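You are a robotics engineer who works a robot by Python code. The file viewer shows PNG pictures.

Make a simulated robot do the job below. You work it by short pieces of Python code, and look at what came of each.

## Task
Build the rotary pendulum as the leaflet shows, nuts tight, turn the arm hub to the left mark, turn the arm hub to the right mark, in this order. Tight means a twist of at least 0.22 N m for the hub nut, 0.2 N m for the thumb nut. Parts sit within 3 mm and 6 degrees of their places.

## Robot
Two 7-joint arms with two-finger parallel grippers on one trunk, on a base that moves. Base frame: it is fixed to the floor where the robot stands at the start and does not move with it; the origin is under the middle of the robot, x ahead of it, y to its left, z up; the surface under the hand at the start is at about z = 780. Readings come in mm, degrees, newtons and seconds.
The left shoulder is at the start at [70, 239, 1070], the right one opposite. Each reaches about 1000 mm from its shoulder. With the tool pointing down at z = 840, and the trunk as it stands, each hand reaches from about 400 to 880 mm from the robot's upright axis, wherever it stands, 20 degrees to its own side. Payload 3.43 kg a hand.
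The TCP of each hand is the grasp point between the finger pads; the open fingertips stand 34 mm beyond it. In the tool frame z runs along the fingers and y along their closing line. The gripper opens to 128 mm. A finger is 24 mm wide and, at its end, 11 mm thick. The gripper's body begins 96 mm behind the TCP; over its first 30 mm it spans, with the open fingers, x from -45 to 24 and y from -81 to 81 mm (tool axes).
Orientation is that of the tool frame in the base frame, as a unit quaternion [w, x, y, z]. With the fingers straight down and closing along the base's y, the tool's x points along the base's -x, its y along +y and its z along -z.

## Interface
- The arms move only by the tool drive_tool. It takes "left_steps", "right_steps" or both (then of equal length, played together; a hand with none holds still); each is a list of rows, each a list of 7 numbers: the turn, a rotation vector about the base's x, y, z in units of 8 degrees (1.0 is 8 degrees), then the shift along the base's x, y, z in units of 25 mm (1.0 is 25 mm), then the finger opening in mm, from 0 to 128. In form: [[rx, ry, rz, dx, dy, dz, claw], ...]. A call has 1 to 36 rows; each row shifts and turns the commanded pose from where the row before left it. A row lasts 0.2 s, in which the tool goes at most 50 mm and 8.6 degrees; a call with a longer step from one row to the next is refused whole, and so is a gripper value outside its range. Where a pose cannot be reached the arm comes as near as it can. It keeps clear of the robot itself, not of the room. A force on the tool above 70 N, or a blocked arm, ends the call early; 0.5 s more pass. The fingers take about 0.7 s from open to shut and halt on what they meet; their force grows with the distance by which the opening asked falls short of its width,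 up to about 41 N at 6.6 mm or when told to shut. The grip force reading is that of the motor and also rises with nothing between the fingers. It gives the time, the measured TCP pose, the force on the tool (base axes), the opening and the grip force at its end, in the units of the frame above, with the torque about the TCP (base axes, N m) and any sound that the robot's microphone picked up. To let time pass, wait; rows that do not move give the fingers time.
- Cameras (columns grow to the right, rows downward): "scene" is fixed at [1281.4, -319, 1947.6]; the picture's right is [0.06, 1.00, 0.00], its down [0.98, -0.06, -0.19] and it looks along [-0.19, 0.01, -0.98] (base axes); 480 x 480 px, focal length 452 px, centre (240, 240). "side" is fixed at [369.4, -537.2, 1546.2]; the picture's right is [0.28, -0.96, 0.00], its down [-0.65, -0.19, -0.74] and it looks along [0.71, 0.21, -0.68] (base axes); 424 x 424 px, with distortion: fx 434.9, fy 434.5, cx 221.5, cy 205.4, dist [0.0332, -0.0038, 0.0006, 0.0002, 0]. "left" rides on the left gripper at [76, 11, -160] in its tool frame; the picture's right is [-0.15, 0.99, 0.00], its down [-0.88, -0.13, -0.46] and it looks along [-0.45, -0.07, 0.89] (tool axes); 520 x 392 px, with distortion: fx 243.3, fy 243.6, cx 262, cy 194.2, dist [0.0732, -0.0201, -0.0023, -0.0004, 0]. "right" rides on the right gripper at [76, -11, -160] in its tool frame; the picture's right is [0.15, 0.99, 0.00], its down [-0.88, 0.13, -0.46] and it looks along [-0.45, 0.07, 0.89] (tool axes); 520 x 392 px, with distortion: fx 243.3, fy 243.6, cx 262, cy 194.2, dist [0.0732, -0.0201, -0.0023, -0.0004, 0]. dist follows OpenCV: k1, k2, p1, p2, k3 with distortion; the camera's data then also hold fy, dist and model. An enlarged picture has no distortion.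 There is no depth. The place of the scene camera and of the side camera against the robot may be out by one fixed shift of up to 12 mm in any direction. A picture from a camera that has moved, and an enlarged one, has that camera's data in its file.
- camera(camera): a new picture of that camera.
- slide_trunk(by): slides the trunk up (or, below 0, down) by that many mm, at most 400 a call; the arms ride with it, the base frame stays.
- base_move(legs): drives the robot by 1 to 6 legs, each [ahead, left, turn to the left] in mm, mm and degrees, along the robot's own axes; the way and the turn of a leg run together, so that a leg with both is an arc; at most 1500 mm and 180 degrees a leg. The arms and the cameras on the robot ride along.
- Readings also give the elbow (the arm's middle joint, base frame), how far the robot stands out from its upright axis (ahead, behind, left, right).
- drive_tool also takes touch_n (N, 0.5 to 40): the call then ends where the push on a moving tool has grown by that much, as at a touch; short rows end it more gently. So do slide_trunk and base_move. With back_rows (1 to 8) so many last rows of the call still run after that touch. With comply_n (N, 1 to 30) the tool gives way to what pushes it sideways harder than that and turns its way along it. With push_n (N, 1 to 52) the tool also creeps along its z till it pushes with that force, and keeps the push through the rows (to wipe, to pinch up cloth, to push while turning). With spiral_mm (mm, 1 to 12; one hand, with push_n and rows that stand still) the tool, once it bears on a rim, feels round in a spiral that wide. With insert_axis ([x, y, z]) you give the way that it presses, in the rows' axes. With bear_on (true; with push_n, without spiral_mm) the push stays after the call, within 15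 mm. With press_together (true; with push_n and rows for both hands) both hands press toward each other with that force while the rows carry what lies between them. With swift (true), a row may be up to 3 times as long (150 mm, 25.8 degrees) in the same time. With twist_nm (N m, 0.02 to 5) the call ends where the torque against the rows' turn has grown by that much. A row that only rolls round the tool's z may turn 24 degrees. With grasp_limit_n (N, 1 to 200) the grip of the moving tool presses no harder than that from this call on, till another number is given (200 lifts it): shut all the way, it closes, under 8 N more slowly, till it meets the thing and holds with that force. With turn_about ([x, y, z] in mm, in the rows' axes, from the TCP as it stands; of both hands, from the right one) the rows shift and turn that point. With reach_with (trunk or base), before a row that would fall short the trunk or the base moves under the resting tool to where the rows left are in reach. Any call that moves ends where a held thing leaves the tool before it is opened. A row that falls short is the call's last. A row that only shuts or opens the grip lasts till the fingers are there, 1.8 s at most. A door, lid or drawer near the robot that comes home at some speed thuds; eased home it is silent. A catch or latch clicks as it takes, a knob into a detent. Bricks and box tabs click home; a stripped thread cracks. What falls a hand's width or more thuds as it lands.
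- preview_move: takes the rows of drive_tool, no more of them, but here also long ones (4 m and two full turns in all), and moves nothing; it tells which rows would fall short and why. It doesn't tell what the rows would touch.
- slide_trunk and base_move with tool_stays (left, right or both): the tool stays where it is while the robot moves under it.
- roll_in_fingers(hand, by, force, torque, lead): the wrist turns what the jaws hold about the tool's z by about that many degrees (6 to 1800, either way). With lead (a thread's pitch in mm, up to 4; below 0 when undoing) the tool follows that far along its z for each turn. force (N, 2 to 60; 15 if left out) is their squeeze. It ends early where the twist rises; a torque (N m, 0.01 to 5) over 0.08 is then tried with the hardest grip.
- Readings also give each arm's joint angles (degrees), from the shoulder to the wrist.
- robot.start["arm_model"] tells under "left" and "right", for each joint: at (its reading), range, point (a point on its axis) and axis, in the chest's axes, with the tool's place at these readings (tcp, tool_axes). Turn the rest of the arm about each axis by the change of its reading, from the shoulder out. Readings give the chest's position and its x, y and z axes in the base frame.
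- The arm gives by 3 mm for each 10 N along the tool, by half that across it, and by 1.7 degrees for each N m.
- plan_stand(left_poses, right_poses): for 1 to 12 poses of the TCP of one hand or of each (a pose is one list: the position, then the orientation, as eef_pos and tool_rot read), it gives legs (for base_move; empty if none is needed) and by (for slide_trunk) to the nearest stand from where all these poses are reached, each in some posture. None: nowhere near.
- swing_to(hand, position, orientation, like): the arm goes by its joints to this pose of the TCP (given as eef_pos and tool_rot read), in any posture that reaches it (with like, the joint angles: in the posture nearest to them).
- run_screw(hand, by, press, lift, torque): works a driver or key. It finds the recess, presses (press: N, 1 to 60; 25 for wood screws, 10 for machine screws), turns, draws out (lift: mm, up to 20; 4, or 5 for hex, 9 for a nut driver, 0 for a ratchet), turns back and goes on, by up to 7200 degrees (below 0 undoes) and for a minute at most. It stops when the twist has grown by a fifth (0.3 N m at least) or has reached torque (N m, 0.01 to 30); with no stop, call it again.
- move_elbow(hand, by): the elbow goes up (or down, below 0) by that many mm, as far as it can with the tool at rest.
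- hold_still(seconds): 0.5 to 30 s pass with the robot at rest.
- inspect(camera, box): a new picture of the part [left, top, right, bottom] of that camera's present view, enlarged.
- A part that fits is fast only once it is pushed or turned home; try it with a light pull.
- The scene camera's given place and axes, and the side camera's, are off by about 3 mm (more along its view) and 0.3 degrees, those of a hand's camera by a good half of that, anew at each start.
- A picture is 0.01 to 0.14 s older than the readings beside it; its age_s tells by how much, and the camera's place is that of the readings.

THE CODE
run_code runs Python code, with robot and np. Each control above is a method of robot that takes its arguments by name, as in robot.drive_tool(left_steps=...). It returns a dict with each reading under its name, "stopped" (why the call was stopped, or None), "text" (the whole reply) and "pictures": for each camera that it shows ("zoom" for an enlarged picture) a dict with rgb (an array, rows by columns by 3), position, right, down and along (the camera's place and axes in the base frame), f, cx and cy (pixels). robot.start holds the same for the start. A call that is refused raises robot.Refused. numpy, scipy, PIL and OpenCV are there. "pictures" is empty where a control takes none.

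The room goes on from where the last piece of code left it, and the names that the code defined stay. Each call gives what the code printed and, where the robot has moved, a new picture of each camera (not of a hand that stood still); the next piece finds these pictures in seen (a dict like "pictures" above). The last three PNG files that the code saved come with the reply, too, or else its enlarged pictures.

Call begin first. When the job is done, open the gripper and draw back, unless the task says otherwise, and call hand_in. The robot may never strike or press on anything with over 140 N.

Request:
begin()

```text
The code runs in /workdir/runs/start0.
time: 0.0
left_eef_pos: [730.6, 69.8, 971.0]
left_tool_rot: [0.0, 0.0, 1.0, 0.002]
left_wrist_force: [0.8, 0.3, 0.1]
left_torque: [-0.03, -0.03, 0.01]
left_gripper_width: 128.1
left_finger_force: 0.0
left_joint angles: [88.3, 9.1, -59.2, 61.7, 72.6, -115.5, 48.1]
left_elbow: [497.3, 279.2, 1073.7]
right_eef_pos: [489.6, -181.1, 1076.8]
right_tool_rot: [-0.001, 0.0, 1.0, 0.0]
right_wrist_force: [-0.2, -0.5, -0.4]
right_torque: [-0.01, -0.02, -0.02]
right_gripper_width: 127.8
right_finger_force: 0.1
right_joint angles: [102.6, 36.9, -65.0, 112.3, -66.6, 115.1, -97.0]
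right_elbow: [418.2, -474.7, 1161.4]
trunk travel left (down, up): [-550.0, 390.0]
robot x, y, heading: [-1.7, -2.0, 0.1]
stands out: [790.0, 299.0, 367.0, 554.0]
chest position: [5.4, -0.6, 1069.6]
chest axes: [[1.0, 0.0, -0.0047], [0.0, 1.0, 0.0007], [0.0047, -0.0007, 1.0]]
at 0 s; pictures: scene, right, left, side
```

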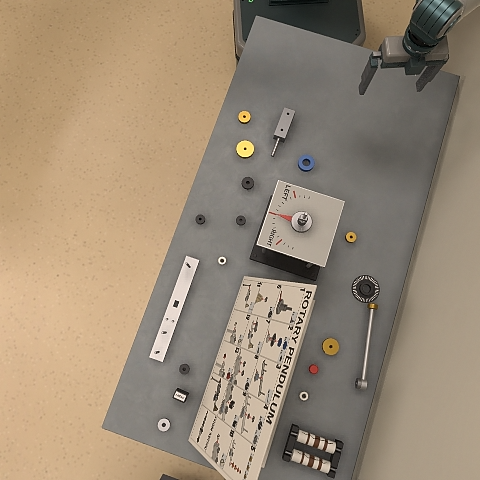

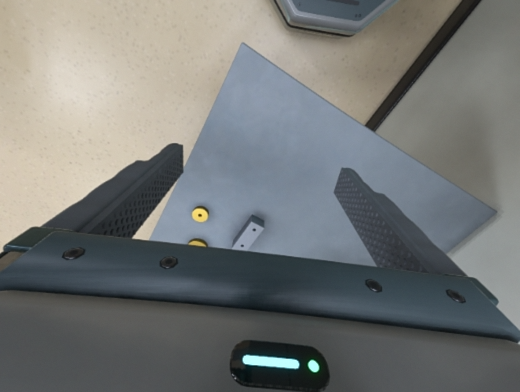

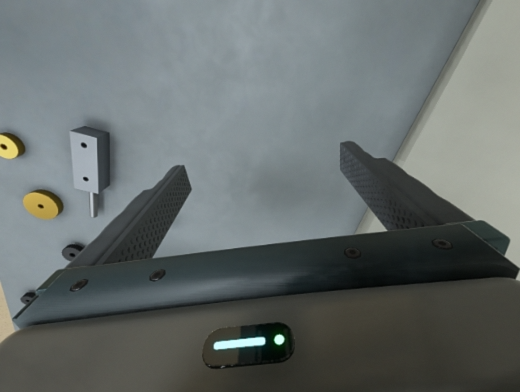

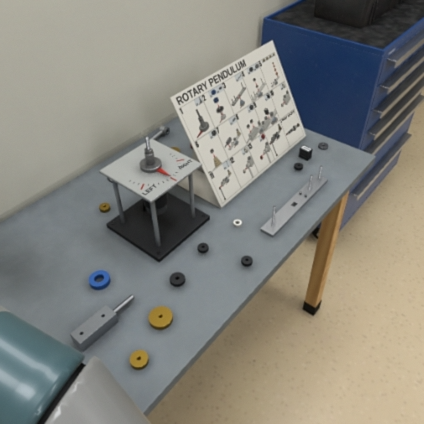

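```python
from PIL import Image
def save(r, name, key='zoom'):
    im = Image.fromarray(r['pictures'][key]['rgb']); im.save(name); return im.size
r = robot.inspect(camera='side', box=[165,35,315,210]); print(save(r,'a.png'))
print(r['text'])
r = robot.inspect(camera='scene', box=[150,270,360,480]); print(save(r,'b.png'))
print(robot.start.keys())
print(robot.start['arm_model'])
```

```text
(424, 424)
2.43 times; it has an f, cx and cy of its own
(480, 480)
dict_keys(['stopped', 'text', 'time', 'left_eef_pos', 'left_tool_rot', 'left_wrist_force', 'left_torque', 'left_gripper_width', 'left_finger_force', 'left_joint angles', 'left_elbow', 'right_eef_pos', 'right_tool_rot', 'right_wrist_force', 'right_torque', 'right_gripper_width', 'right_finger_force', 'right_joint angles', 'right_elbow', 'trunk travel left (down, up)', 'robot x, y, heading', 'stands out', 'chest position', 'chest axes', 'pictures', 'arm_model'])
{'left': {'at': [88.33, 9.1, -59.22, 61.7, 72.64, -115.53, 48.14], 'range': [[-66.0, 170.0], [-23.0, 147.0], [-147.0, 147.0], [2.0, 144.0], [-164.0, 164.0], [-115.0, 115.0], [-172.0, 172.0]], 'point': [[64.9, 164.1, 0.6], [64.9, 240.2, 0.5], [191.8, 260.5, -2.6], [492.6, 280.3, 6.7], [583.2, 225.6, 45.2], [720.2, 71.8, 145.1], [720.7, 71.8, 90.1]], 'axis': [[0.0, -1.0, 0.0007], [0.0244, 0.0007, 0.9997], [-0.9871, -0.1581, 0.0242], [0.0599, -0.5059, -0.8605], [-0.5985, 0.6717, -0.4366], [-0.7446, -0.6675, -0.0062], [-0.0087, 0.0005, 1.0]], 'slides': [False, False, False, False, False, False, False], 'tcp': [722.2, 71.7, -90.9], 'tool_axes': [[-1.0, -0.0002, -0.0087], [-0.0002, 1.0, -0.0005], [0.0087, -0.0005, -1.0]]}, 'right': {'at': [102.61, 36.87, -65.02, 112.35, -66.58, 115.1, -97.0], 'range': [[-66.0, 170.0], [-23.0, 147.0], [-147.0, 147.0], [2.0, 144.0], [-164.0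, 164.0], [-115.0, 115.0], [-172.0, 172.0]], 'point': [[64.9, -162.5, 0.8], [64.9, -238.7, 0.8], [165.1, -315.8, 23.8], [413.2, -472.0, 94.8], [453.7, -384.2, 152.5], [478.1, -178.4, 249.7], [478.6, -178.5, 194.7]], 'axis': [[0.0, -1.0, 0.0007], [0.2229, -0.0007, -0.9748], [0.7798, -0.5999, 0.1788], [-0.4491, -0.3372, 0.8274], [0.1068, 0.8991, 0.4244], [-0.9925, 0.122, -0.0086], [0.0086, -0.0008, -1.0]], 'slides': [False, False, False, False, False, False, False], 'tcp': [480.2, -178.6, 13.7], 'tool_axes': [[-1.0, 0.0, -0.0086], [0.0, 1.0, -0.0008], [0.0086, -0.0008, -1.0]]}}
at 0 s; pictures: a.png, b.png
```

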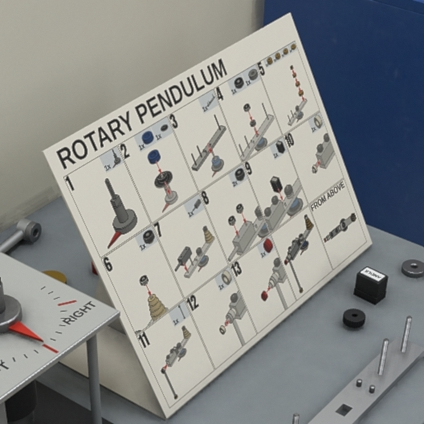

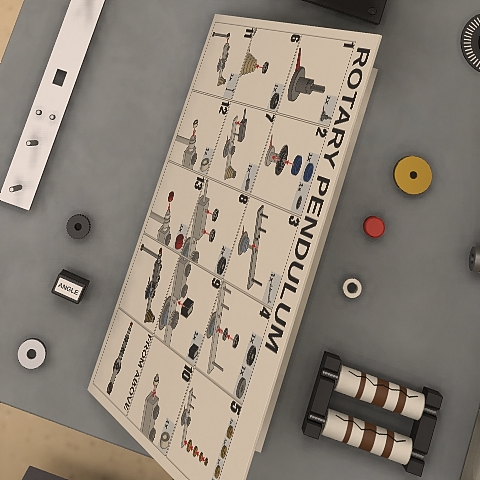

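```python
import cv2
def zoom(cam, box):
    r = robot.inspect(camera=cam, box=list(box))
    return r['pictures']['zoom']
z = zoom('side',[175,75,245,145]); print({k:v for k,v in z.items() if k!='rgb'})
def up(a, s=2): return cv2.resize(a, None, fx=s, fy=s, interpolation=cv2.INTER_CUBIC)
Image.fromarray(up(z['rgb'])).save('a.png')
z = zoom('side',[225,45,295,115]); Image.fromarray(up(z['rgb'])).save('b.png')
z = zoom('side',[195,130,270,205]); Image.fromarray(up(z['rgb'])).save('c.png')
```

```text
{'position': array([ 369.4, -537.2, 1546.2]), 'right': array([ 0.2817, -0.9595,  0.    ]), 'down': array([-0.6488, -0.1905, -0.7367]), 'along': array([ 0.7069,  0.2076, -0.6762]), 'f': 2635.9, 'cx': 281.4, 'cy': 789.6, 'age_s': 0.044}
at 0 s; pictures: a.png, b.png, c.png
```

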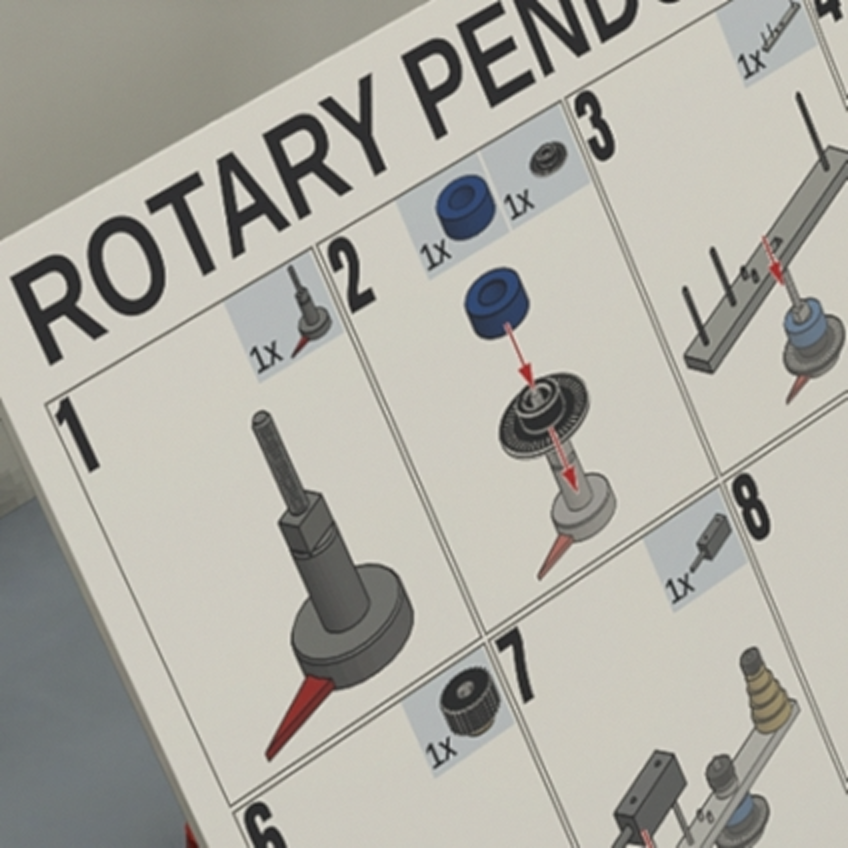

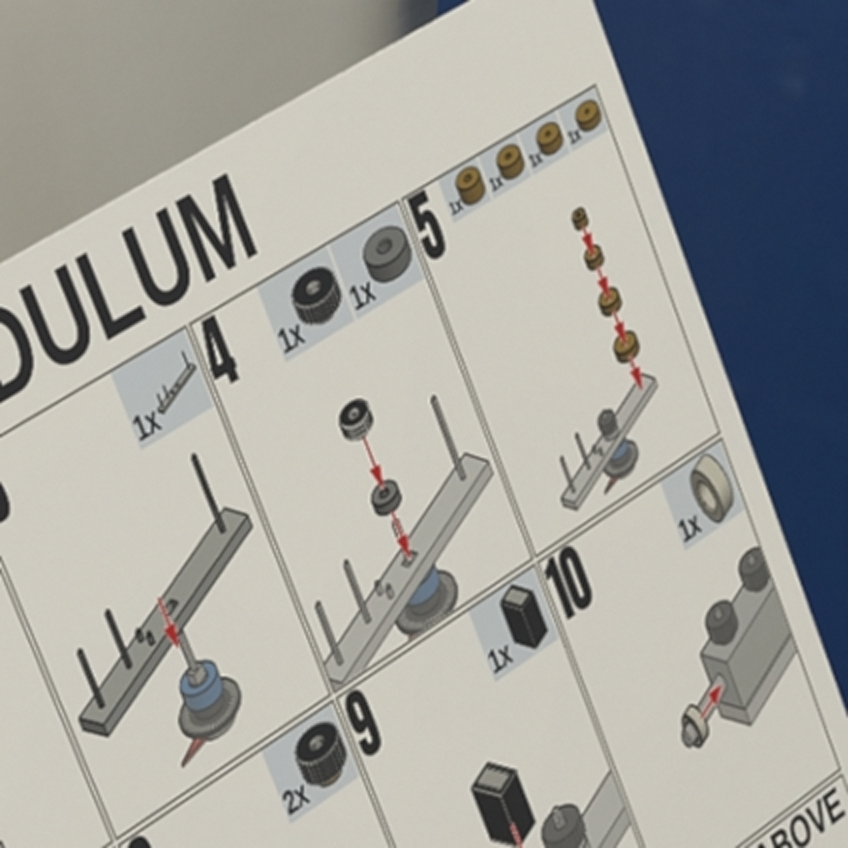

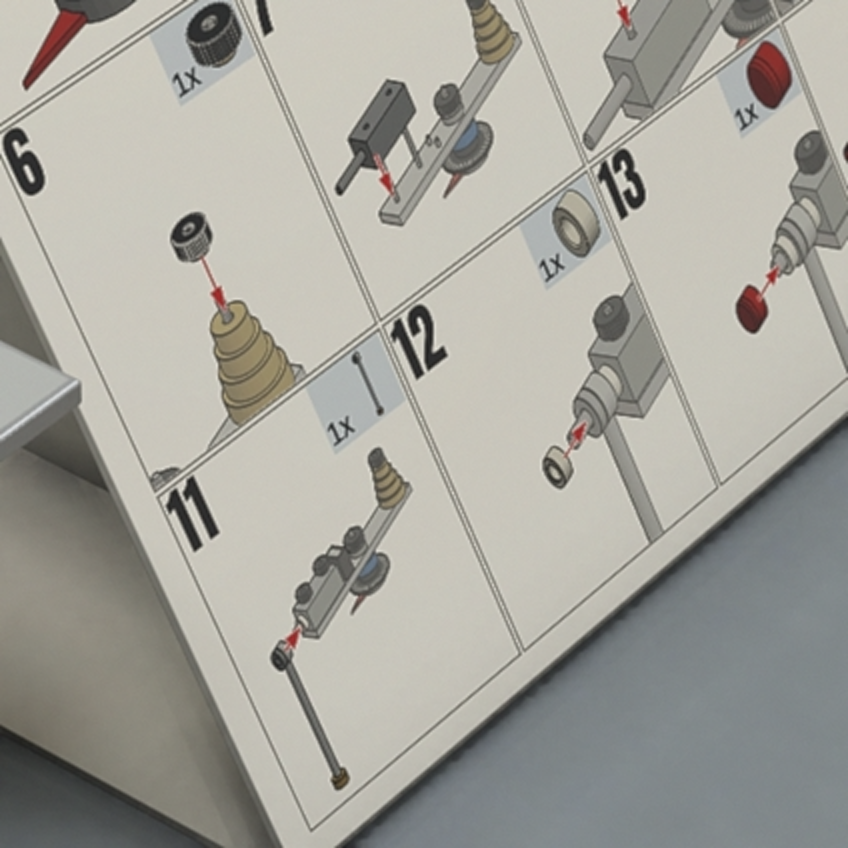

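```python
z = zoom('side',[225,95,295,165]); Image.fromarray(up(z['rgb'])).save('a.png')
z = zoom('side',[250,95,310,170]); Image.fromarray(up(z['rgb'])).save('b.png')
z = zoom('side',[90,125,220,260]); Image.fromarray(up(z['rgb'])).save('c.png')
```

```text
at 0 s; pictures: a.png, b.png, c.png
```

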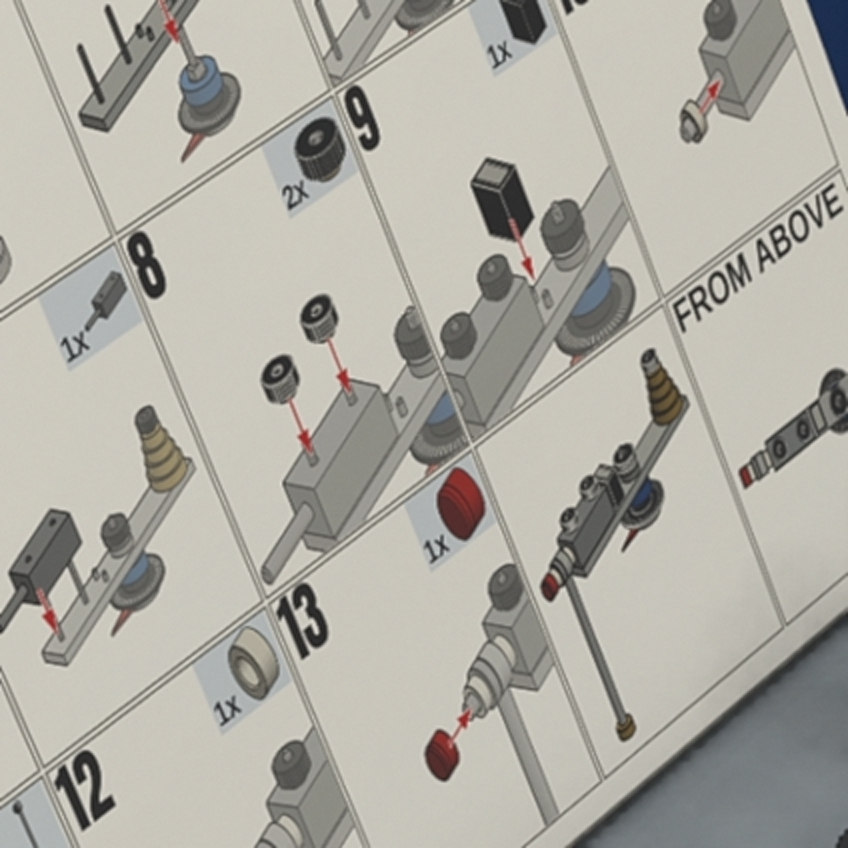

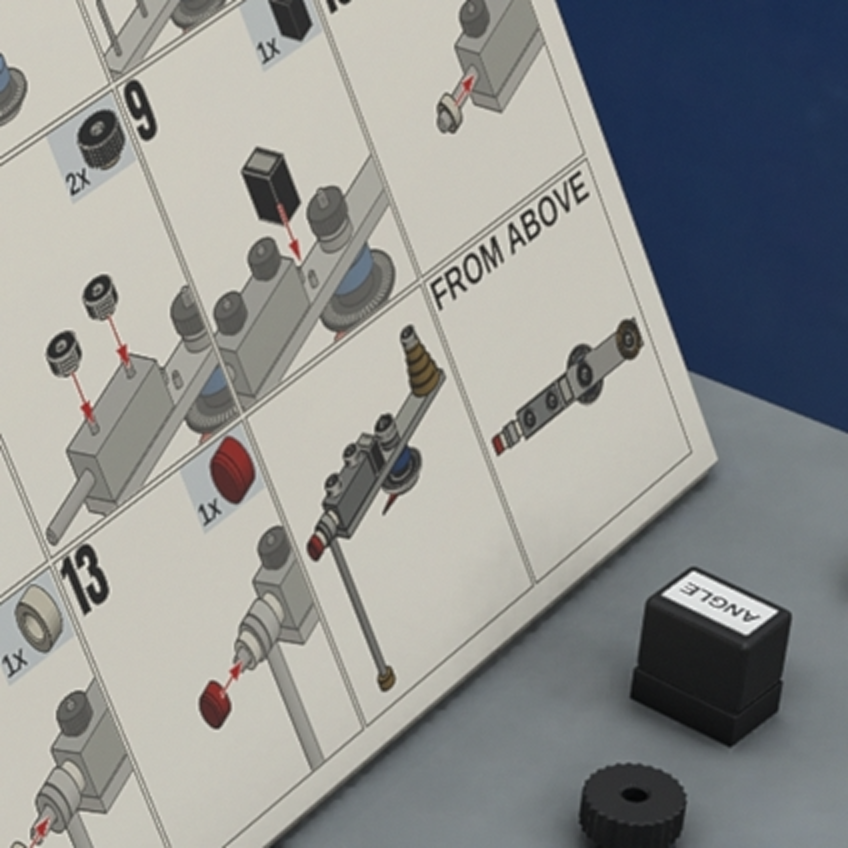

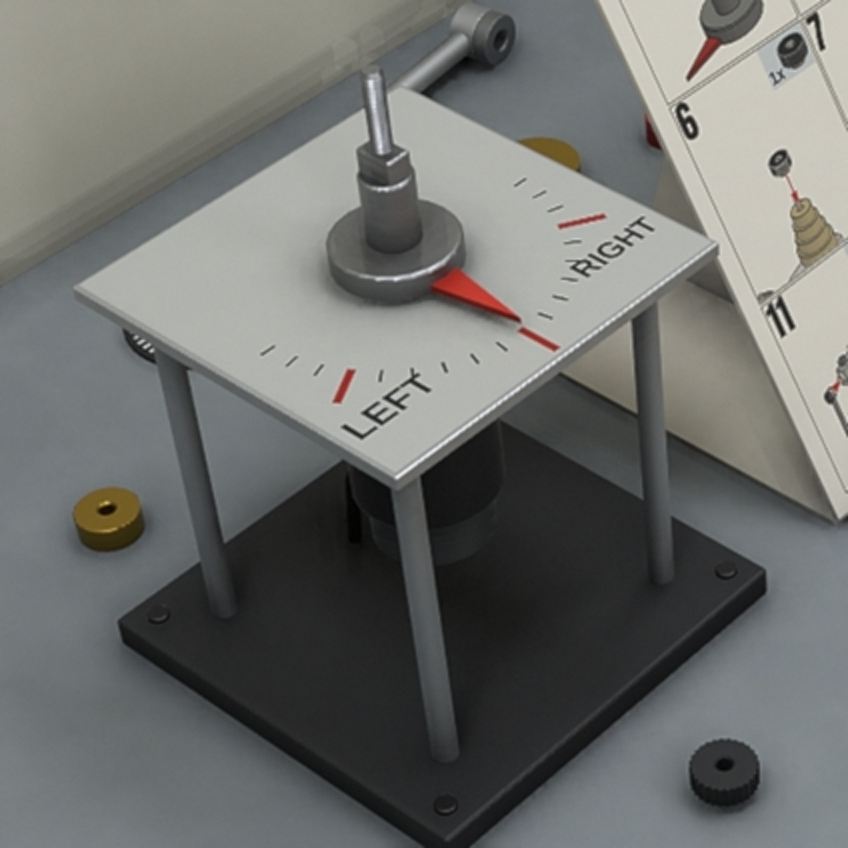

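```python
z = zoom('scene',[190,95,330,235]); Image.fromarray(up(z['rgb'])).save('a.png')
z = zoom('scene',[280,260,420,400]); Image.fromarray(up(z['rgb'])).save('b.png')
z = zoom('scene',[110,245,300,435]); Image.fromarray(up(z['rgb'])).save('c.png')
```

```text
at 0 s; pictures: a.png, b.png, c.png
```

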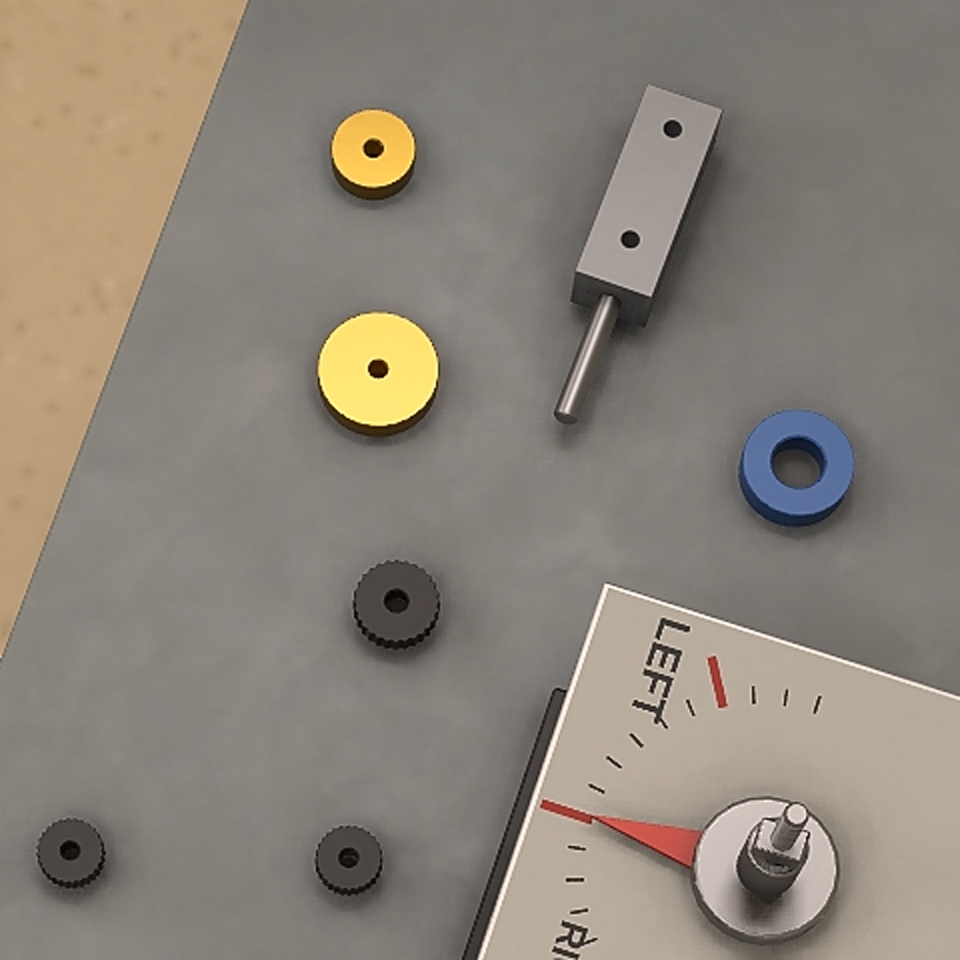

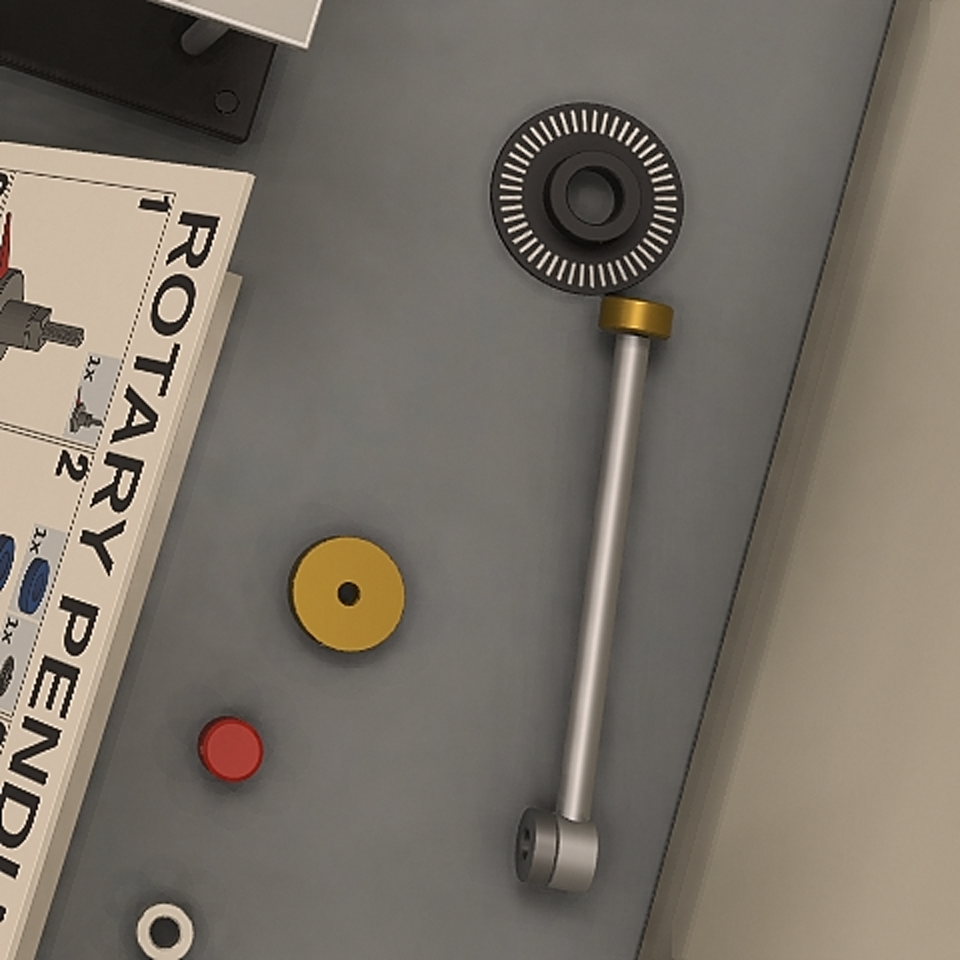

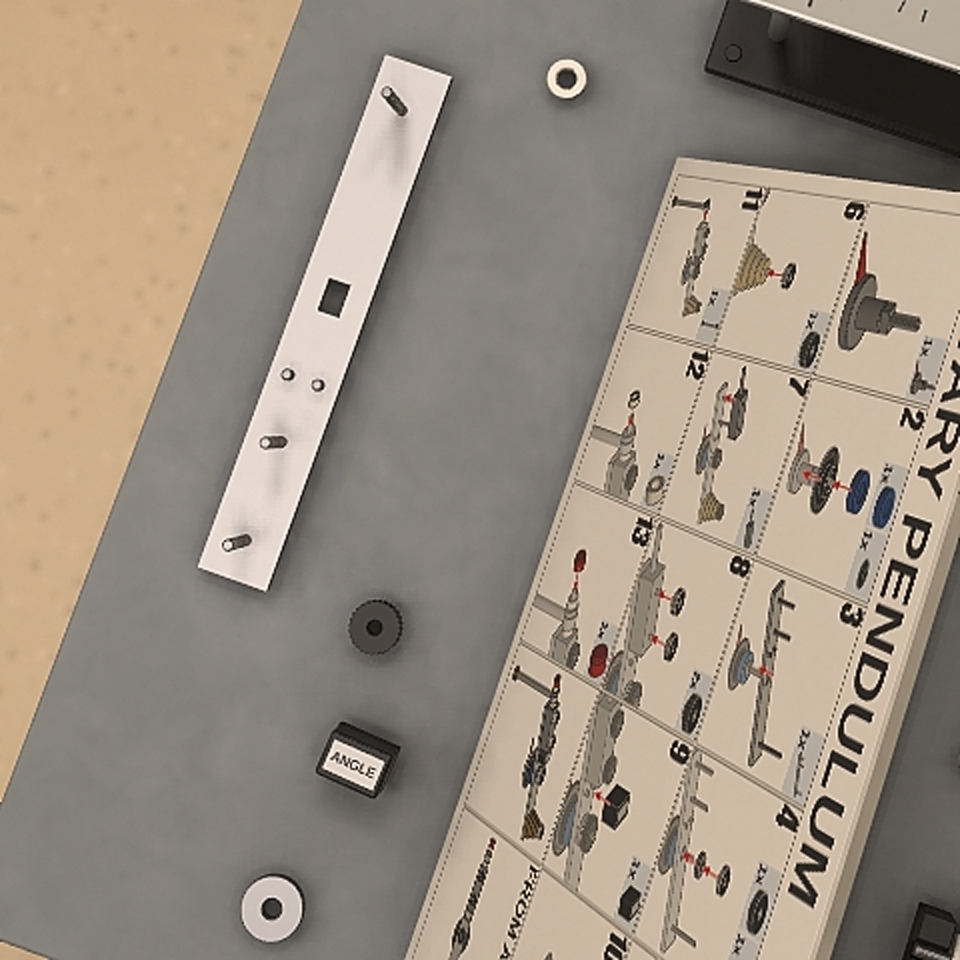

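```python
from scipy.spatial.transform import Rotation as Rot
np.set_printoptions(precision=2, suppress=True, linewidth=160)
P0 = robot.start['pictures']
for k in P0: print(k, {a:b for a,b in P0[k].items() if a!='rgb'})
def ray(c,u,v):
    if 'dist' in c and c['dist'] is not None:
        K=np.array([[c['f'],0,c['cx']],[0,c.get('fy',c['f']),c['cy']],[0,0,1.]])
        x,y=cv2.undistortPoints(np.array([[[u,v]]],float),K,np.array(c['dist'],float))[0,0]
    else:
        x=(u-c['cx'])/c['f']; y=(v-c['cy'])/c['f']
    d=np.array(c['along'])+x*np.array(c['right'])+y*np.array(c['down'])
    return np.array(c['position'],float), d/np.linalg.norm(d)
def onz(c,u,v,z):
    o,d=ray(c,u,v); return o+d*(z-o[2])/d[2]
def proj(c,p):
    p=np.atleast_2d(np.array(p,float))-np.array(c['position'])
    X=np.stack([p@np.array(c['right']),p@np.array(c['down']),p@np.array(c['along'])],1)
    if 'dist' in c and c['dist'] is not None:
        K=np.array([[c['f'],0,c['cx']],[0,c.get('fy',c['f']),c['cy']],[0,0,1.]])
        uv=cv2.projectPoints(X,np.zeros(3),np.zeros(3),K,np.array(c['dist'],float))[0][:,0]
    else:
        uv=X[:,:2]/X[:,2:]*c['f']+[c['cx'],c['cy']]
    return uv[0] if len(uv)==1 else uv
def tri(rays):
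    A=np.zeros((3,3));b=np.zeros(3)
    for o,d in rays:
        M=np.eye(3)-np.outer(d,d);A+=M;b+=M@o
    p=np.linalg.solve(A,b)
    return p,[float(np.linalg.norm(np.cross(p-o,d))) for o,d in rays]
S=P0['scene'];D=P0['side']
for n,uv in dict(nf=(257,16),nb=(461,75),ff=(103,428),fb=(352,480)).items(): print(n,onz(S,*uv,780))
pts=dict(w3=((244.5,116.7),(138.5,357)),w1=((245,148.7),(160.5,315)),blue=((306.3,162.5),(99.5,277)),hubnut=((247.8,182.5),(177.5,277)),n1=((200.3,219),(247,259.5)),n2=((241,220),(203,246)),sp1=((222,260.5),(237.5,221.5)),w4=((351,237),(104,206)),stud=((306,214),(147,137)))
for n,(a,b) in pts.items(): print(n,*tri([ray(S,*a),ray(D,*b)]))
for n,uv in dict(disc=(366,289),w2=(331,346.5),cap=(313.7,369),sp2=(304,396),pendeye=(362,384),pendbob=(373,306),n3=(184.3,369.3),angle=(180,396),washer=(163.7,424.7),armsq=(176,303.7)).items(): print(n,onz(S,*uv,790))
```

```text
scene {'position': array([1281.4, -319. , 1947.6]), 'right': array([0.06, 1.  , 0.  ]), 'down': array([ 0.98, -0.06, -0.19]), 'along': array([-0.19,  0.01, -0.98]), 'f': 451.9, 'cx': 240.0, 'cy': 240.0, 'age_s': 0.068}
right {'position': array([ 415.2, -192.5, 1237.1]), 'right': array([-0.15,  0.99,  0.  ]), 'down': array([0.88, 0.13, 0.46]), 'along': array([ 0.45,  0.07, -0.89]), 'f': 243.3, 'cx': 262.0, 'cy': 194.2, 'fy': 243.6, 'dist': array([ 0.07, -0.02, -0.  , -0.  ,  0.  ]), 'model': 'radial', 'age_s': 0.026}
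left {'position': array([ 655.1,   81.7, 1129.6]), 'right': array([0.15, 0.99, 0.  ]), 'down': array([ 0.88, -0.13,  0.46]), 'along': array([ 0.45, -0.07, -0.89]), 'f': 243.3, 'cx': 262.0, 'cy': 194.2, 'fy': 243.6, 'dist': array([ 0.07, -0.02, -0.  , -0.  ,  0.  ]), 'model': 'radial', 'age_s': 0.034}
side {'position': array([ 369.4, -537.2, 1546.2]), 'right': array([ 0.28, -0.96,  0.  ]), 'down': array([-0.65, -0.19, -0.74]), 'along': array([ 0.71,  0.21, -0.68]), 'f': 434.9, 'cx': 221.5, 'cy': 205.4, 'fy': 434.5, 'dist': array([ 0.03, -0.  ,  0.  ,  0.  ,  0.  ]), 'model': 'radial', 'age_s': 0.044}
nf [ 391.01 -216.78  780.  ]
nb [613.63 348.3  780.  ]
ff [1498.61 -666.    780.  ]
fb [1650.67  -73.34  780.  ]
w3 [ 713.52 -274.92  796.71] [1.9299104020524602, 1.9299104020523723]
w1 [ 807.07 -279.63  797.89] [2.2749839100666223, 2.274983910066707]
blue [ 857.18 -118.51  800.26] [2.5304926330146325, 2.5304926330146507]
hubnut [ 903.62 -278.74  800.29] [2.9122966417923895, 2.912296641792439]
n1 [ 994.92 -409.47  797.93] [3.389985913826811, 3.3899859138268496]
n2 [1004.45 -303.04  799.65] [3.1153814184684245, 3.1153814184684823]
sp1 [1107.55 -358.11  796.42] [3.0433868078835036, 3.04338680788382]
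w4 [1066.04  -19.55  797.36] [2.1293885588633445, 2.1293885588634156]
stud [1057.66 -171.13 1039.19] [2.4424179334004914, 2.442417933400613]
disc [1201.09    8.32  790.  ]
w2 [1338.39  -94.98  790.  ]
cap [1389.83 -142.96  790.  ]
sp2 [1451.9  -172.39  790.  ]
pendeye [1432.26  -27.71  790.  ]
pendbob [1244.97   21.21  790.  ]
n3 [1371.67 -462.32  790.  ]
angle [1434.02 -475.04  790.  ]
washer [1497.87 -516.58  790.  ]
armsq [1209.69 -477.69  790.  ]
at 0 s; pictures: none, as the robot has not moved
```

```python
np.set_printoptions(precision=3, suppress=True, linewidth=160)
ST = dict(robot.start)
def upd(r):
    for k,v in r.items():
        if k not in('pictures',): ST[k]=v
    return r
def q2R(q): return Rot.from_quat([q[1],q[2],q[3],q[0]]).as_matrix()
def R2q(R):
    x,y,z,w=Rot.from_matrix(R).as_quat(); return [float(w),float(x),float(y),float(z)]
def pos(h): return np.array(ST[h+'_eef_pos'],float)
def rot(h): return q2R(ST[h+'_tool_rot'])
def Rz(a): return Rot.from_euler('z',a,degrees=True).as_matrix()
def Ry(a): return Rot.from_euler('y',a,degrees=True).as_matrix()
def Rx(a): return Rot.from_euler('x',a,degrees=True).as_matrix()
RD=np.diag([-1.,1,-1])
def ori(yaw,pitch=0): # yaw: heading the camera looks toward; pitch>0: fingers tilt toward that heading
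    return Rz(yaw)@Ry(-pitch)@RD
GR={'left':128.,'right':128.}
def mkrows(p0,R0,p1,R1,g,step=40,astep=7.5,nmin=1):
    d=np.array(p1,float)-p0; rv=np.degrees(Rot.from_matrix(R1@R0.T).as_rotvec())
    n=int(max(nmin,np.ceil(np.linalg.norm(d)/step),np.ceil(np.linalg.norm(rv)/astep)))
    return [[*map(float,rv/n/8),*map(float,d/n/25),float(g)] for _ in range(n)]
def brief(h,r=None):
    R=rot(h)
    print(h,'t=%.1f'%ST['time'],'p',pos(h),'z',R[:,2],'yaw %.2f'%np.degrees(np.arctan2(-R[0,1],R[1,1])),'F',ST[h+'_wrist_force'],'T',ST[h+'_torque'],'w',ST[h+'_gripper_width'],'gf',ST[h+'_finger_force'],'stop:',ST.get('stopped'))
r=robot.preview_move(right_steps=mkrows(pos('right'),rot('right'),[400,-400,1100],ori(-90,35),128))
print(r['text'])
print(S['right'],S['down'],S['along'])
```

```text
every row is in reach
[0.059 0.998 0.   ] [ 0.98  -0.058 -0.193] [-0.192  0.011 -0.981]
at 0 s; pictures: scene, side
```

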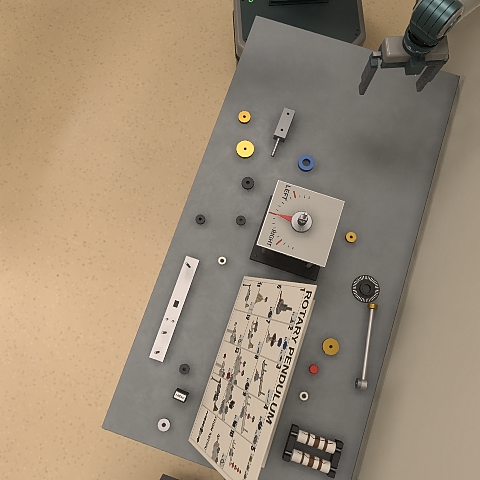

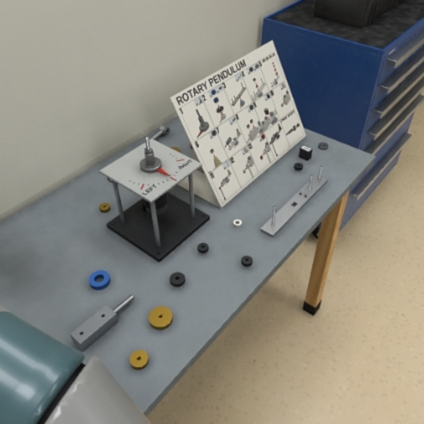

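```python
def drive(h,rows,**kw):
    r=robot.drive_tool(**{h+'_steps':rows},**kw); upd(r); GR[h]=rows[-1][6]
    if r['stopped']: print('STOPPED:',r['stopped'])
    return r
def go(h,p=None,R=None,g=None,step=40,astep=7.5,check=True,nmin=1,**kw):
    p0,R0=pos(h),rot(h)
    p=p0 if p is None else np.array(p,float); R=R0 if R is None else R; g=GR[h] if g is None else g
    rows=mkrows(p0,R0,p,R,g,step,astep,nmin)
    if check and len(rows)<=36:
        t=robot.preview_move(**{h+'_steps':rows})['text']
        if 'every row is in reach' not in t:
            raise RuntimeError('preview: '+t)
    for i in range(0,len(rows),36):
        r=drive(h,rows[i:i+36],**kw)
        if r['stopped']: break
    return r
r=upd(robot.slide_trunk(by=200)); print(r['text'])
r=go('right',[400,-450,1250],ori(-100,35)); print(r['text'])
```

```text
time: 2.9
left_eef_pos: [730.9, 70.9, 1170.0]
left_tool_rot: [0.0, 0.0, 1.0, 0.002]
left_wrist_force: [-0.4, -0.4, -0.4]
left_torque: [0.01, 0.0, 0.0]
left_gripper_width: 128.1
left_finger_force: 0.1
left_joint angles: [88.5, 9.2, -59.4, 61.8, 72.9, -115.6, 48.2]
left_elbow: [499.7, 279.7, 1273.4]
right_eef_pos: [491.7, -179.6, 1276.1]
right_tool_rot: [-0.001, 0.0, 1.0, 0.001]
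right_wrist_force: [0.0, -0.3, -0.5]
right_torque: [-0.01, -0.01, 0.02]
right_gripper_width: 127.8
right_finger_force: 0.1
right_joint angles: [102.9, 36.9, -65.2, 112.3, -66.4, 115.0, -97.1]
right_elbow: [418.5, -475.4, 1357.8]
trunk travel left (down, up): [-750.0, 190.0]
robot x, y, heading: [-1.7, -2.0, 0.1]
stands out: [790.0, 299.0, 367.0, 554.0]
chest position: [5.9, -1.9, 1267.1]
chest axes: [[1.0, 0.0, -0.0045], [0.0, 1.0, 0.0007], [0.0045, -0.0007, 1.0]]
time: 7.1
left_eef_pos: [731.5, 69.9, 1170.7]
left_tool_rot: [0.0, 0.0, 1.0, 0.002]
left_wrist_force: [0.0, -0.6, -1.0]
left_torque: [0.01, 0.02, 0.04]
left_gripper_width: 128.1
left_finger_force: 0.2
left_joint angles: [88.4, 9.2, -59.4, 61.7, 72.9, -115.5, 48.1]
left_elbow: [497.2, 281.2, 1273.0]
right_eef_pos: [398.0, -449.9, 1252.3]
right_tool_rot: [0.193, 0.731, 0.613, -0.23]
right_wrist_force: [0.4, 0.3, -0.3]
right_torque: [-0.01, -0.01, -0.02]
right_gripper_width: 127.8
right_finger_force: 0.0
right_joint angles: [148.6, 57.7, -130.0, 129.1, -73.5, 115.7, -23.0]
right_elbow: [217.4, -591.1, 1469.8]
right joints allow a turn about the tool's z of: [200.0, -140.0]
trunk travel left (down, up): [-750.0, 190.0]
robot x, y, heading: [-1.7, -2.0, 0.1]
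stands out: [790.0, 299.0, 367.0, 672.0]
chest position: [5.5, -0.5, 1269.1]
chest axes: [[1.0, 0.0, -0.0041], [0.0, 1.0, 0.0013], [0.0041, -0.0013, 1.0]]
at 7 s; pictures: scene, right, left, side
```

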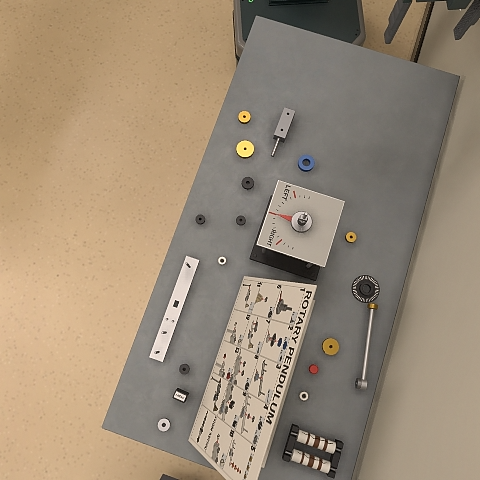

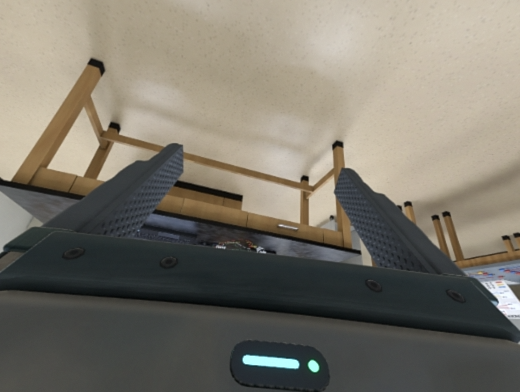

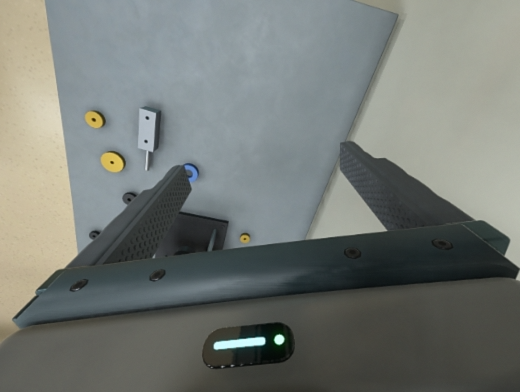

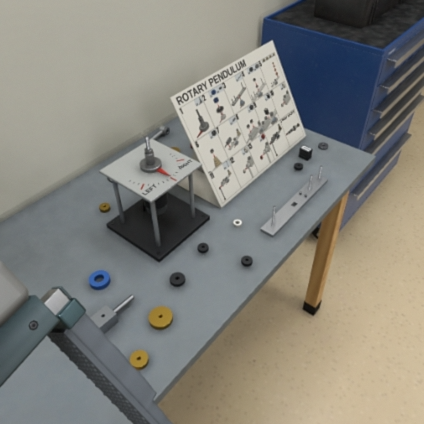

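```python
c=seen['right']
TH=-22.1
U=np.array([np.cos(np.radians(TH)),np.sin(np.radians(TH)),0]);V=np.array([-U[1],U[0],0]);Z=np.array([0,0,1.])
O=np.array([391,-217,0.])
def T(p): p=np.array(p,float)-O; return np.array([p@U,p@V,p[2]])
def W(u,v=None,z=None):
    if v is None: u,v,z=u
    return O+u*U+v*V+z*Z
HD=TH+90
for uv in [(96,62),(114,125),(338,143),(306,177),(408,203)]: print(uv,onz(c,*uv,0),T(onz(c,*uv,0)))
for n,(a,b) in pts.items(): print(n,T(tri([ray(S,*a),ray(D,*b)])[0]))
for n,uv in dict(disc=(366,289),w2=(331,346.5),cap=(313.7,369),sp2=(304,396),pendeye=(362,384),pendbob=(373,306),n3=(184.3,369.3),angle=(180,396),washer=(163.7,424.7),armsq=(176,303.7),arm1=(192,258),arm2=(156,359),block=(285,123),lbl=(244,276),lbr=(188,441),other=(312,450)).items(): print(n,T(onz(S,*uv,795)))
print('leaflet TL',T(tri([ray(S,317,285),ray(D,170,96)])[0]))
print('plate', [T(tri([ray(S,*a),ray(D,*b)])[0]) for a,b in [((278.3,180.2),(153.3,201.6)),((345,201.5),(101.5,169.5)),((256.5,244),(204,164))]])
print('legs',T(onz(D,312,313,0)),T(onz(D,316,238,0)),T(onz(D,335,232,0)),T(onz(D,400,165,0)))
print('robot',T([0,0,0]))
print(robot.plan_stand(right_poses=[[*W(700,530,830),*R2q(ori(HD))],[*W(600,293,1000),*R2q(ori(HD))],[*W(860,70,830),*R2q(ori(HD))]]))
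```

```text
(96, 62) [ -761.86  -1206.044     0.   ] [ -696.055 -1350.111     0.   ]
(114, 125) [ -982.188 -1733.153     0.   ] [ -701.884 -1921.386     0.   ]
(338, 143) [  821.431 -1860.834     0.   ] [ 1017.257 -1361.12      0.   ]
(306, 177) [  622.362 -2377.488     0.   ] [ 1027.192 -1914.71      0.   ]
(408, 203) [ 1766.376 -2829.341     0.   ] [ 2257.151 -1902.959     0.   ]
w3 [320.617  67.674 796.708]
w1 [409.064  98.507 797.892]
blue [394.871 266.643 800.263]
hubnut [498.187 135.655 800.288]
n1 [631.958  48.883 797.926]
n2 [600.746 151.076 799.654]
sp1 [716.996 138.838 796.425]
w4 [551.155 436.909 797.359]
stud [ 600.417  293.312 1039.192]
disc [666.651 512.359 795.   ]
w2 [832.013 468.5   795.   ]
cap [897.439 443.5   795.   ]
sp2 [965.729 439.604 795.   ]
pendeye [893.416 565.72  795.   ]
pendbob [702.309 540.688 795.   ]
n3 [1000.32  142.08  795.  ]
angle [1062.601  153.701  795.   ]
washer [1137.074  139.3    795.   ]
armsq [856.647  67.222 795.   ]
arm1 [733.731  65.78  795.   ]
arm2 [999.689  67.398 795.   ]
block [300.435 179.784 795.   ]
lbl [734.835 207.674 795.   ]
lbr [1152.866  207.25   795.   ]
other [1076.964  493.881  795.   ]
leaflet TL [ 736.29   355.111 1054.712]
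plate [array([522.737, 212.759, 958.575]), array([524.061, 371.123, 963.329]), array([679.949, 211.841, 960.467])]
legs [1137.14    41.692    0.   ] [1521.431  238.558    0.   ] [1615.142  185.779   -0.   ] [2337.48   147.118    0.   ]
robot [-443.913   53.953    0.   ]
{'stopped': None, 'text': 'legs: [[825.0, -450.0, 0.0], [0.0, 0.0, 60.0]]\nby: 100.0', 'legs': [[825.0, -450.0, 0.0], [0.0, 0.0, 60.0]], 'by': 100.0, 'pictures': {}}
at 7 s; pictures: scene, side
```

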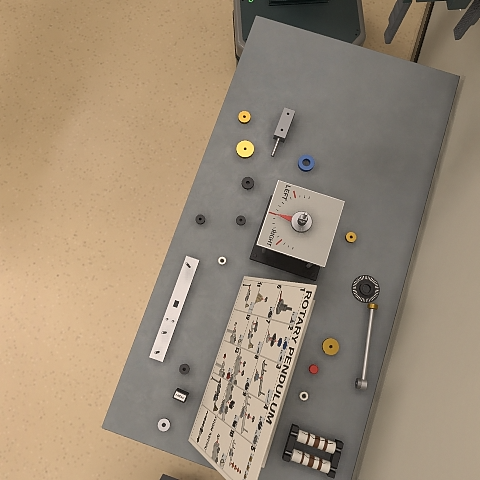

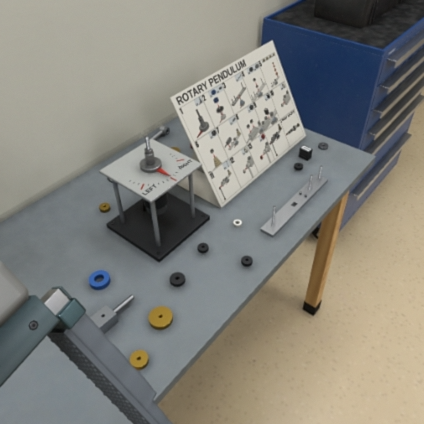

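```python
r=go('right',[560,-220,1200],ori(0)); brief('right'); print(ST['right_joint angles'])
r=upd(robot.base_move(legs=[[-50,-650,0],[0,0,67.8]])); print(r['text'])
```

```text
right t=10.6 p [ 560.5 -217.4 1201.1] z [ 0.    -0.004 -1.   ] yaw 0.11 F [0.3, 0.1, -1.3] T [0.01, 0.01, -0.01] w 127.8 gf 0.1 stop: None
[121.6, 41.2, -107.2, 106.9, -66.8, 87.8, -118.4]
time: 17.0
left_eef_pos: [167.2, 52.4, 1170.3]
left_tool_rot: [-0.001, -0.554, 0.833, 0.0]
left_wrist_force: [-0.1, -0.1, 0.0]
left_torque: [-0.02, -0.04, 0.01]
left_gripper_width: 128.1
left_finger_force: 0.0
left_joint angles: [88.4, 9.2, -59.4, 61.9, 73.0, -115.5, 48.3]
left_elbow: [-115.8, -83.0, 1275.2]
right_eef_pos: [366.4, -216.9, 1200.5]
right_tool_rot: [0.0, -0.553, 0.833, -0.001]
right_wrist_force: [0.5, -0.3, -0.4]
right_torque: [-0.03, -0.01, -0.01]
right_gripper_width: 127.8
right_finger_force: 0.0
right_joint angles: [121.5, 41.3, -107.2, 106.9, -66.8, 87.7, -118.3]
right_elbow: [553.0, -502.2, 1439.1]
trunk travel left (down, up): [-749.0, 191.0]
robot x, y, heading: [-49.0, -647.8, 67.2]
stands out: [790.0, 299.0, 369.0, 577.0]
chest position: [-48.7, -643.3, 1270.0]
chest axes: [[0.3877, 0.9218, -0.0049], [-0.9218, 0.3877, -0.0001], [0.0018, 0.0046, 1.0]]
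at 17 s; pictures: scene, right, left, side
```

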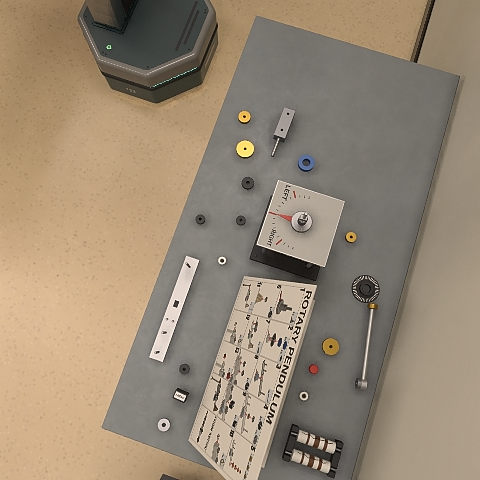

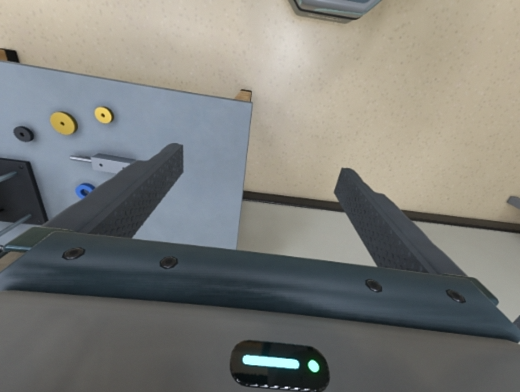

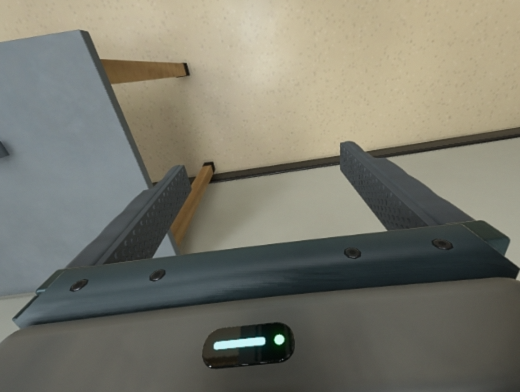

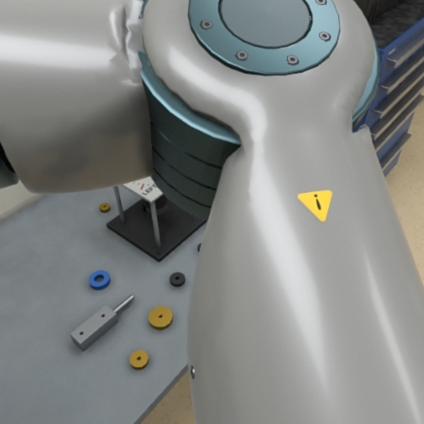

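```python
def base_to(u,v,hd=HD):
    x,y,h=ST['robot x, y, heading']; d=W(u,v,0)-[x,y,0]; l=Rz(-h)@d
    legs=[[float(l[0]),float(l[1]),0.]]
    if abs(hd-h)>1: legs.append([0,0,float(hd-h)])
    r=upd(robot.base_move(legs=legs)); x,y,h=ST['robot x, y, heading']; print('base',T([x,y,0]),h,r['stopped']); return r
base_to(600,-540)
r=base_to(600,-440); print(r['text'])
```

```text
base [ 601.811 -538.229    0.   ] 67.1 None
base [ 591.847 -440.065    0.   ] 67.5 None
time: 24.1
left_eef_pos: [988.3, -144.7, 1171.0]
left_tool_rot: [0.0, -0.557, 0.831, 0.001]
left_wrist_force: [0.5, -0.5, -0.3]
left_torque: [-0.01, 0.03, -0.01]
left_gripper_width: 128.1
left_finger_force: 0.1
left_joint angles: [88.5, 9.2, -59.4, 61.9, 72.9, -115.6, 48.3]
left_elbow: [703.7, -280.0, 1272.3]
right_eef_pos: [1188.8, -412.7, 1200.6]
right_tool_rot: [0.0, -0.556, 0.831, 0.001]
right_wrist_force: [-0.2, 0.2, 0.5]
right_torque: [-0.01, 0.01, -0.02]
right_gripper_width: 127.8
right_finger_force: 0.2
right_joint angles: [121.6, 41.4, -107.1, 107.0, -66.8, 87.7, -118.3]
right_elbow: [1376.6, -698.1, 1438.1]
trunk travel left (down, up): [-749.0, 191.0]
robot x, y, heading: [773.8, -847.4, 67.5]
stands out: [789.0, 299.0, 367.0, 579.0]
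chest position: [778.1, -842.7, 1269.5]
chest axes: [[0.3804, 0.9248, -0.0041], [-0.9248, 0.3804, 0.0009], [0.0024, 0.0035, 1.0]]
at 24 s; pictures: scene, right, left, side
```

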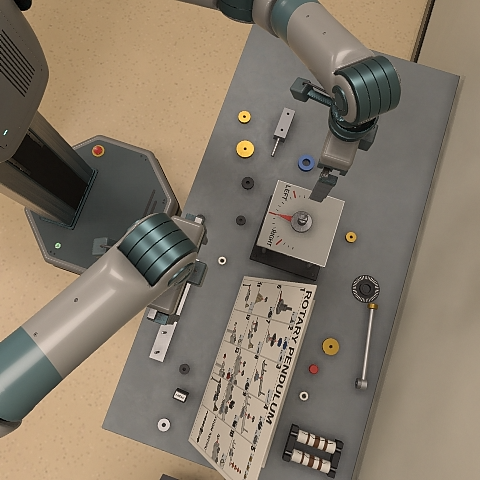

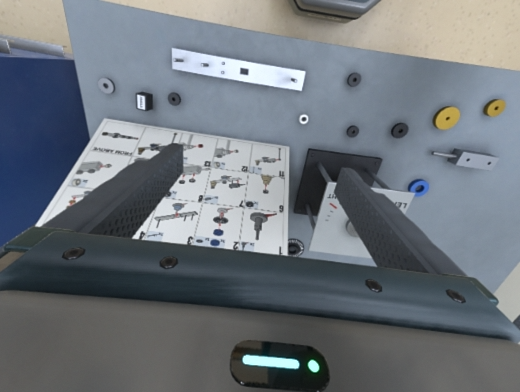

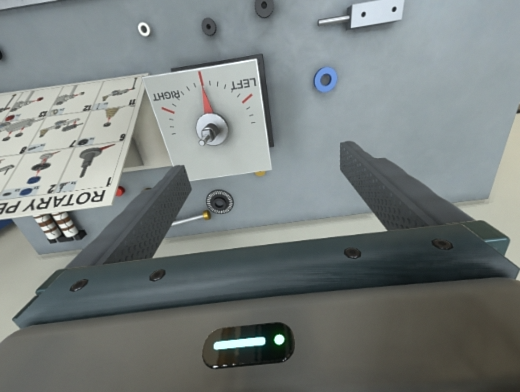

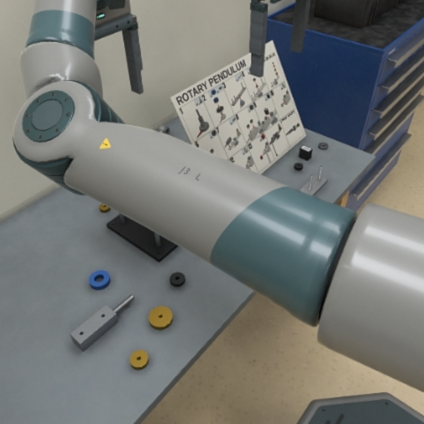

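```python
r=go('right',W(930,170,1060),ori(HD,50)); brief('right'); print(ST['right_joint angles'],T(ST['right_elbow']))
c=robot.camera(camera='right')['pictures']['right']
Image.fromarray(up(c['rgb'][::-1,::-1].copy())).save('a.png')
```

```text
right t=26.3 p [1317.9 -409.2 1060.2] z [ 0.292  0.71  -0.64 ] yaw 67.66 F [0.4, -0.6, 1.0] T [0.01, 0.0, 0.0] w 127.8 gf 0.0 stop: None
[103.4, 66.3, -116.7, 133.5, -148.5, 63.2, -93.7] [1213.159 -177.091 1298.8  ]
at 26 s; pictures: scene, right, side, a.png
```

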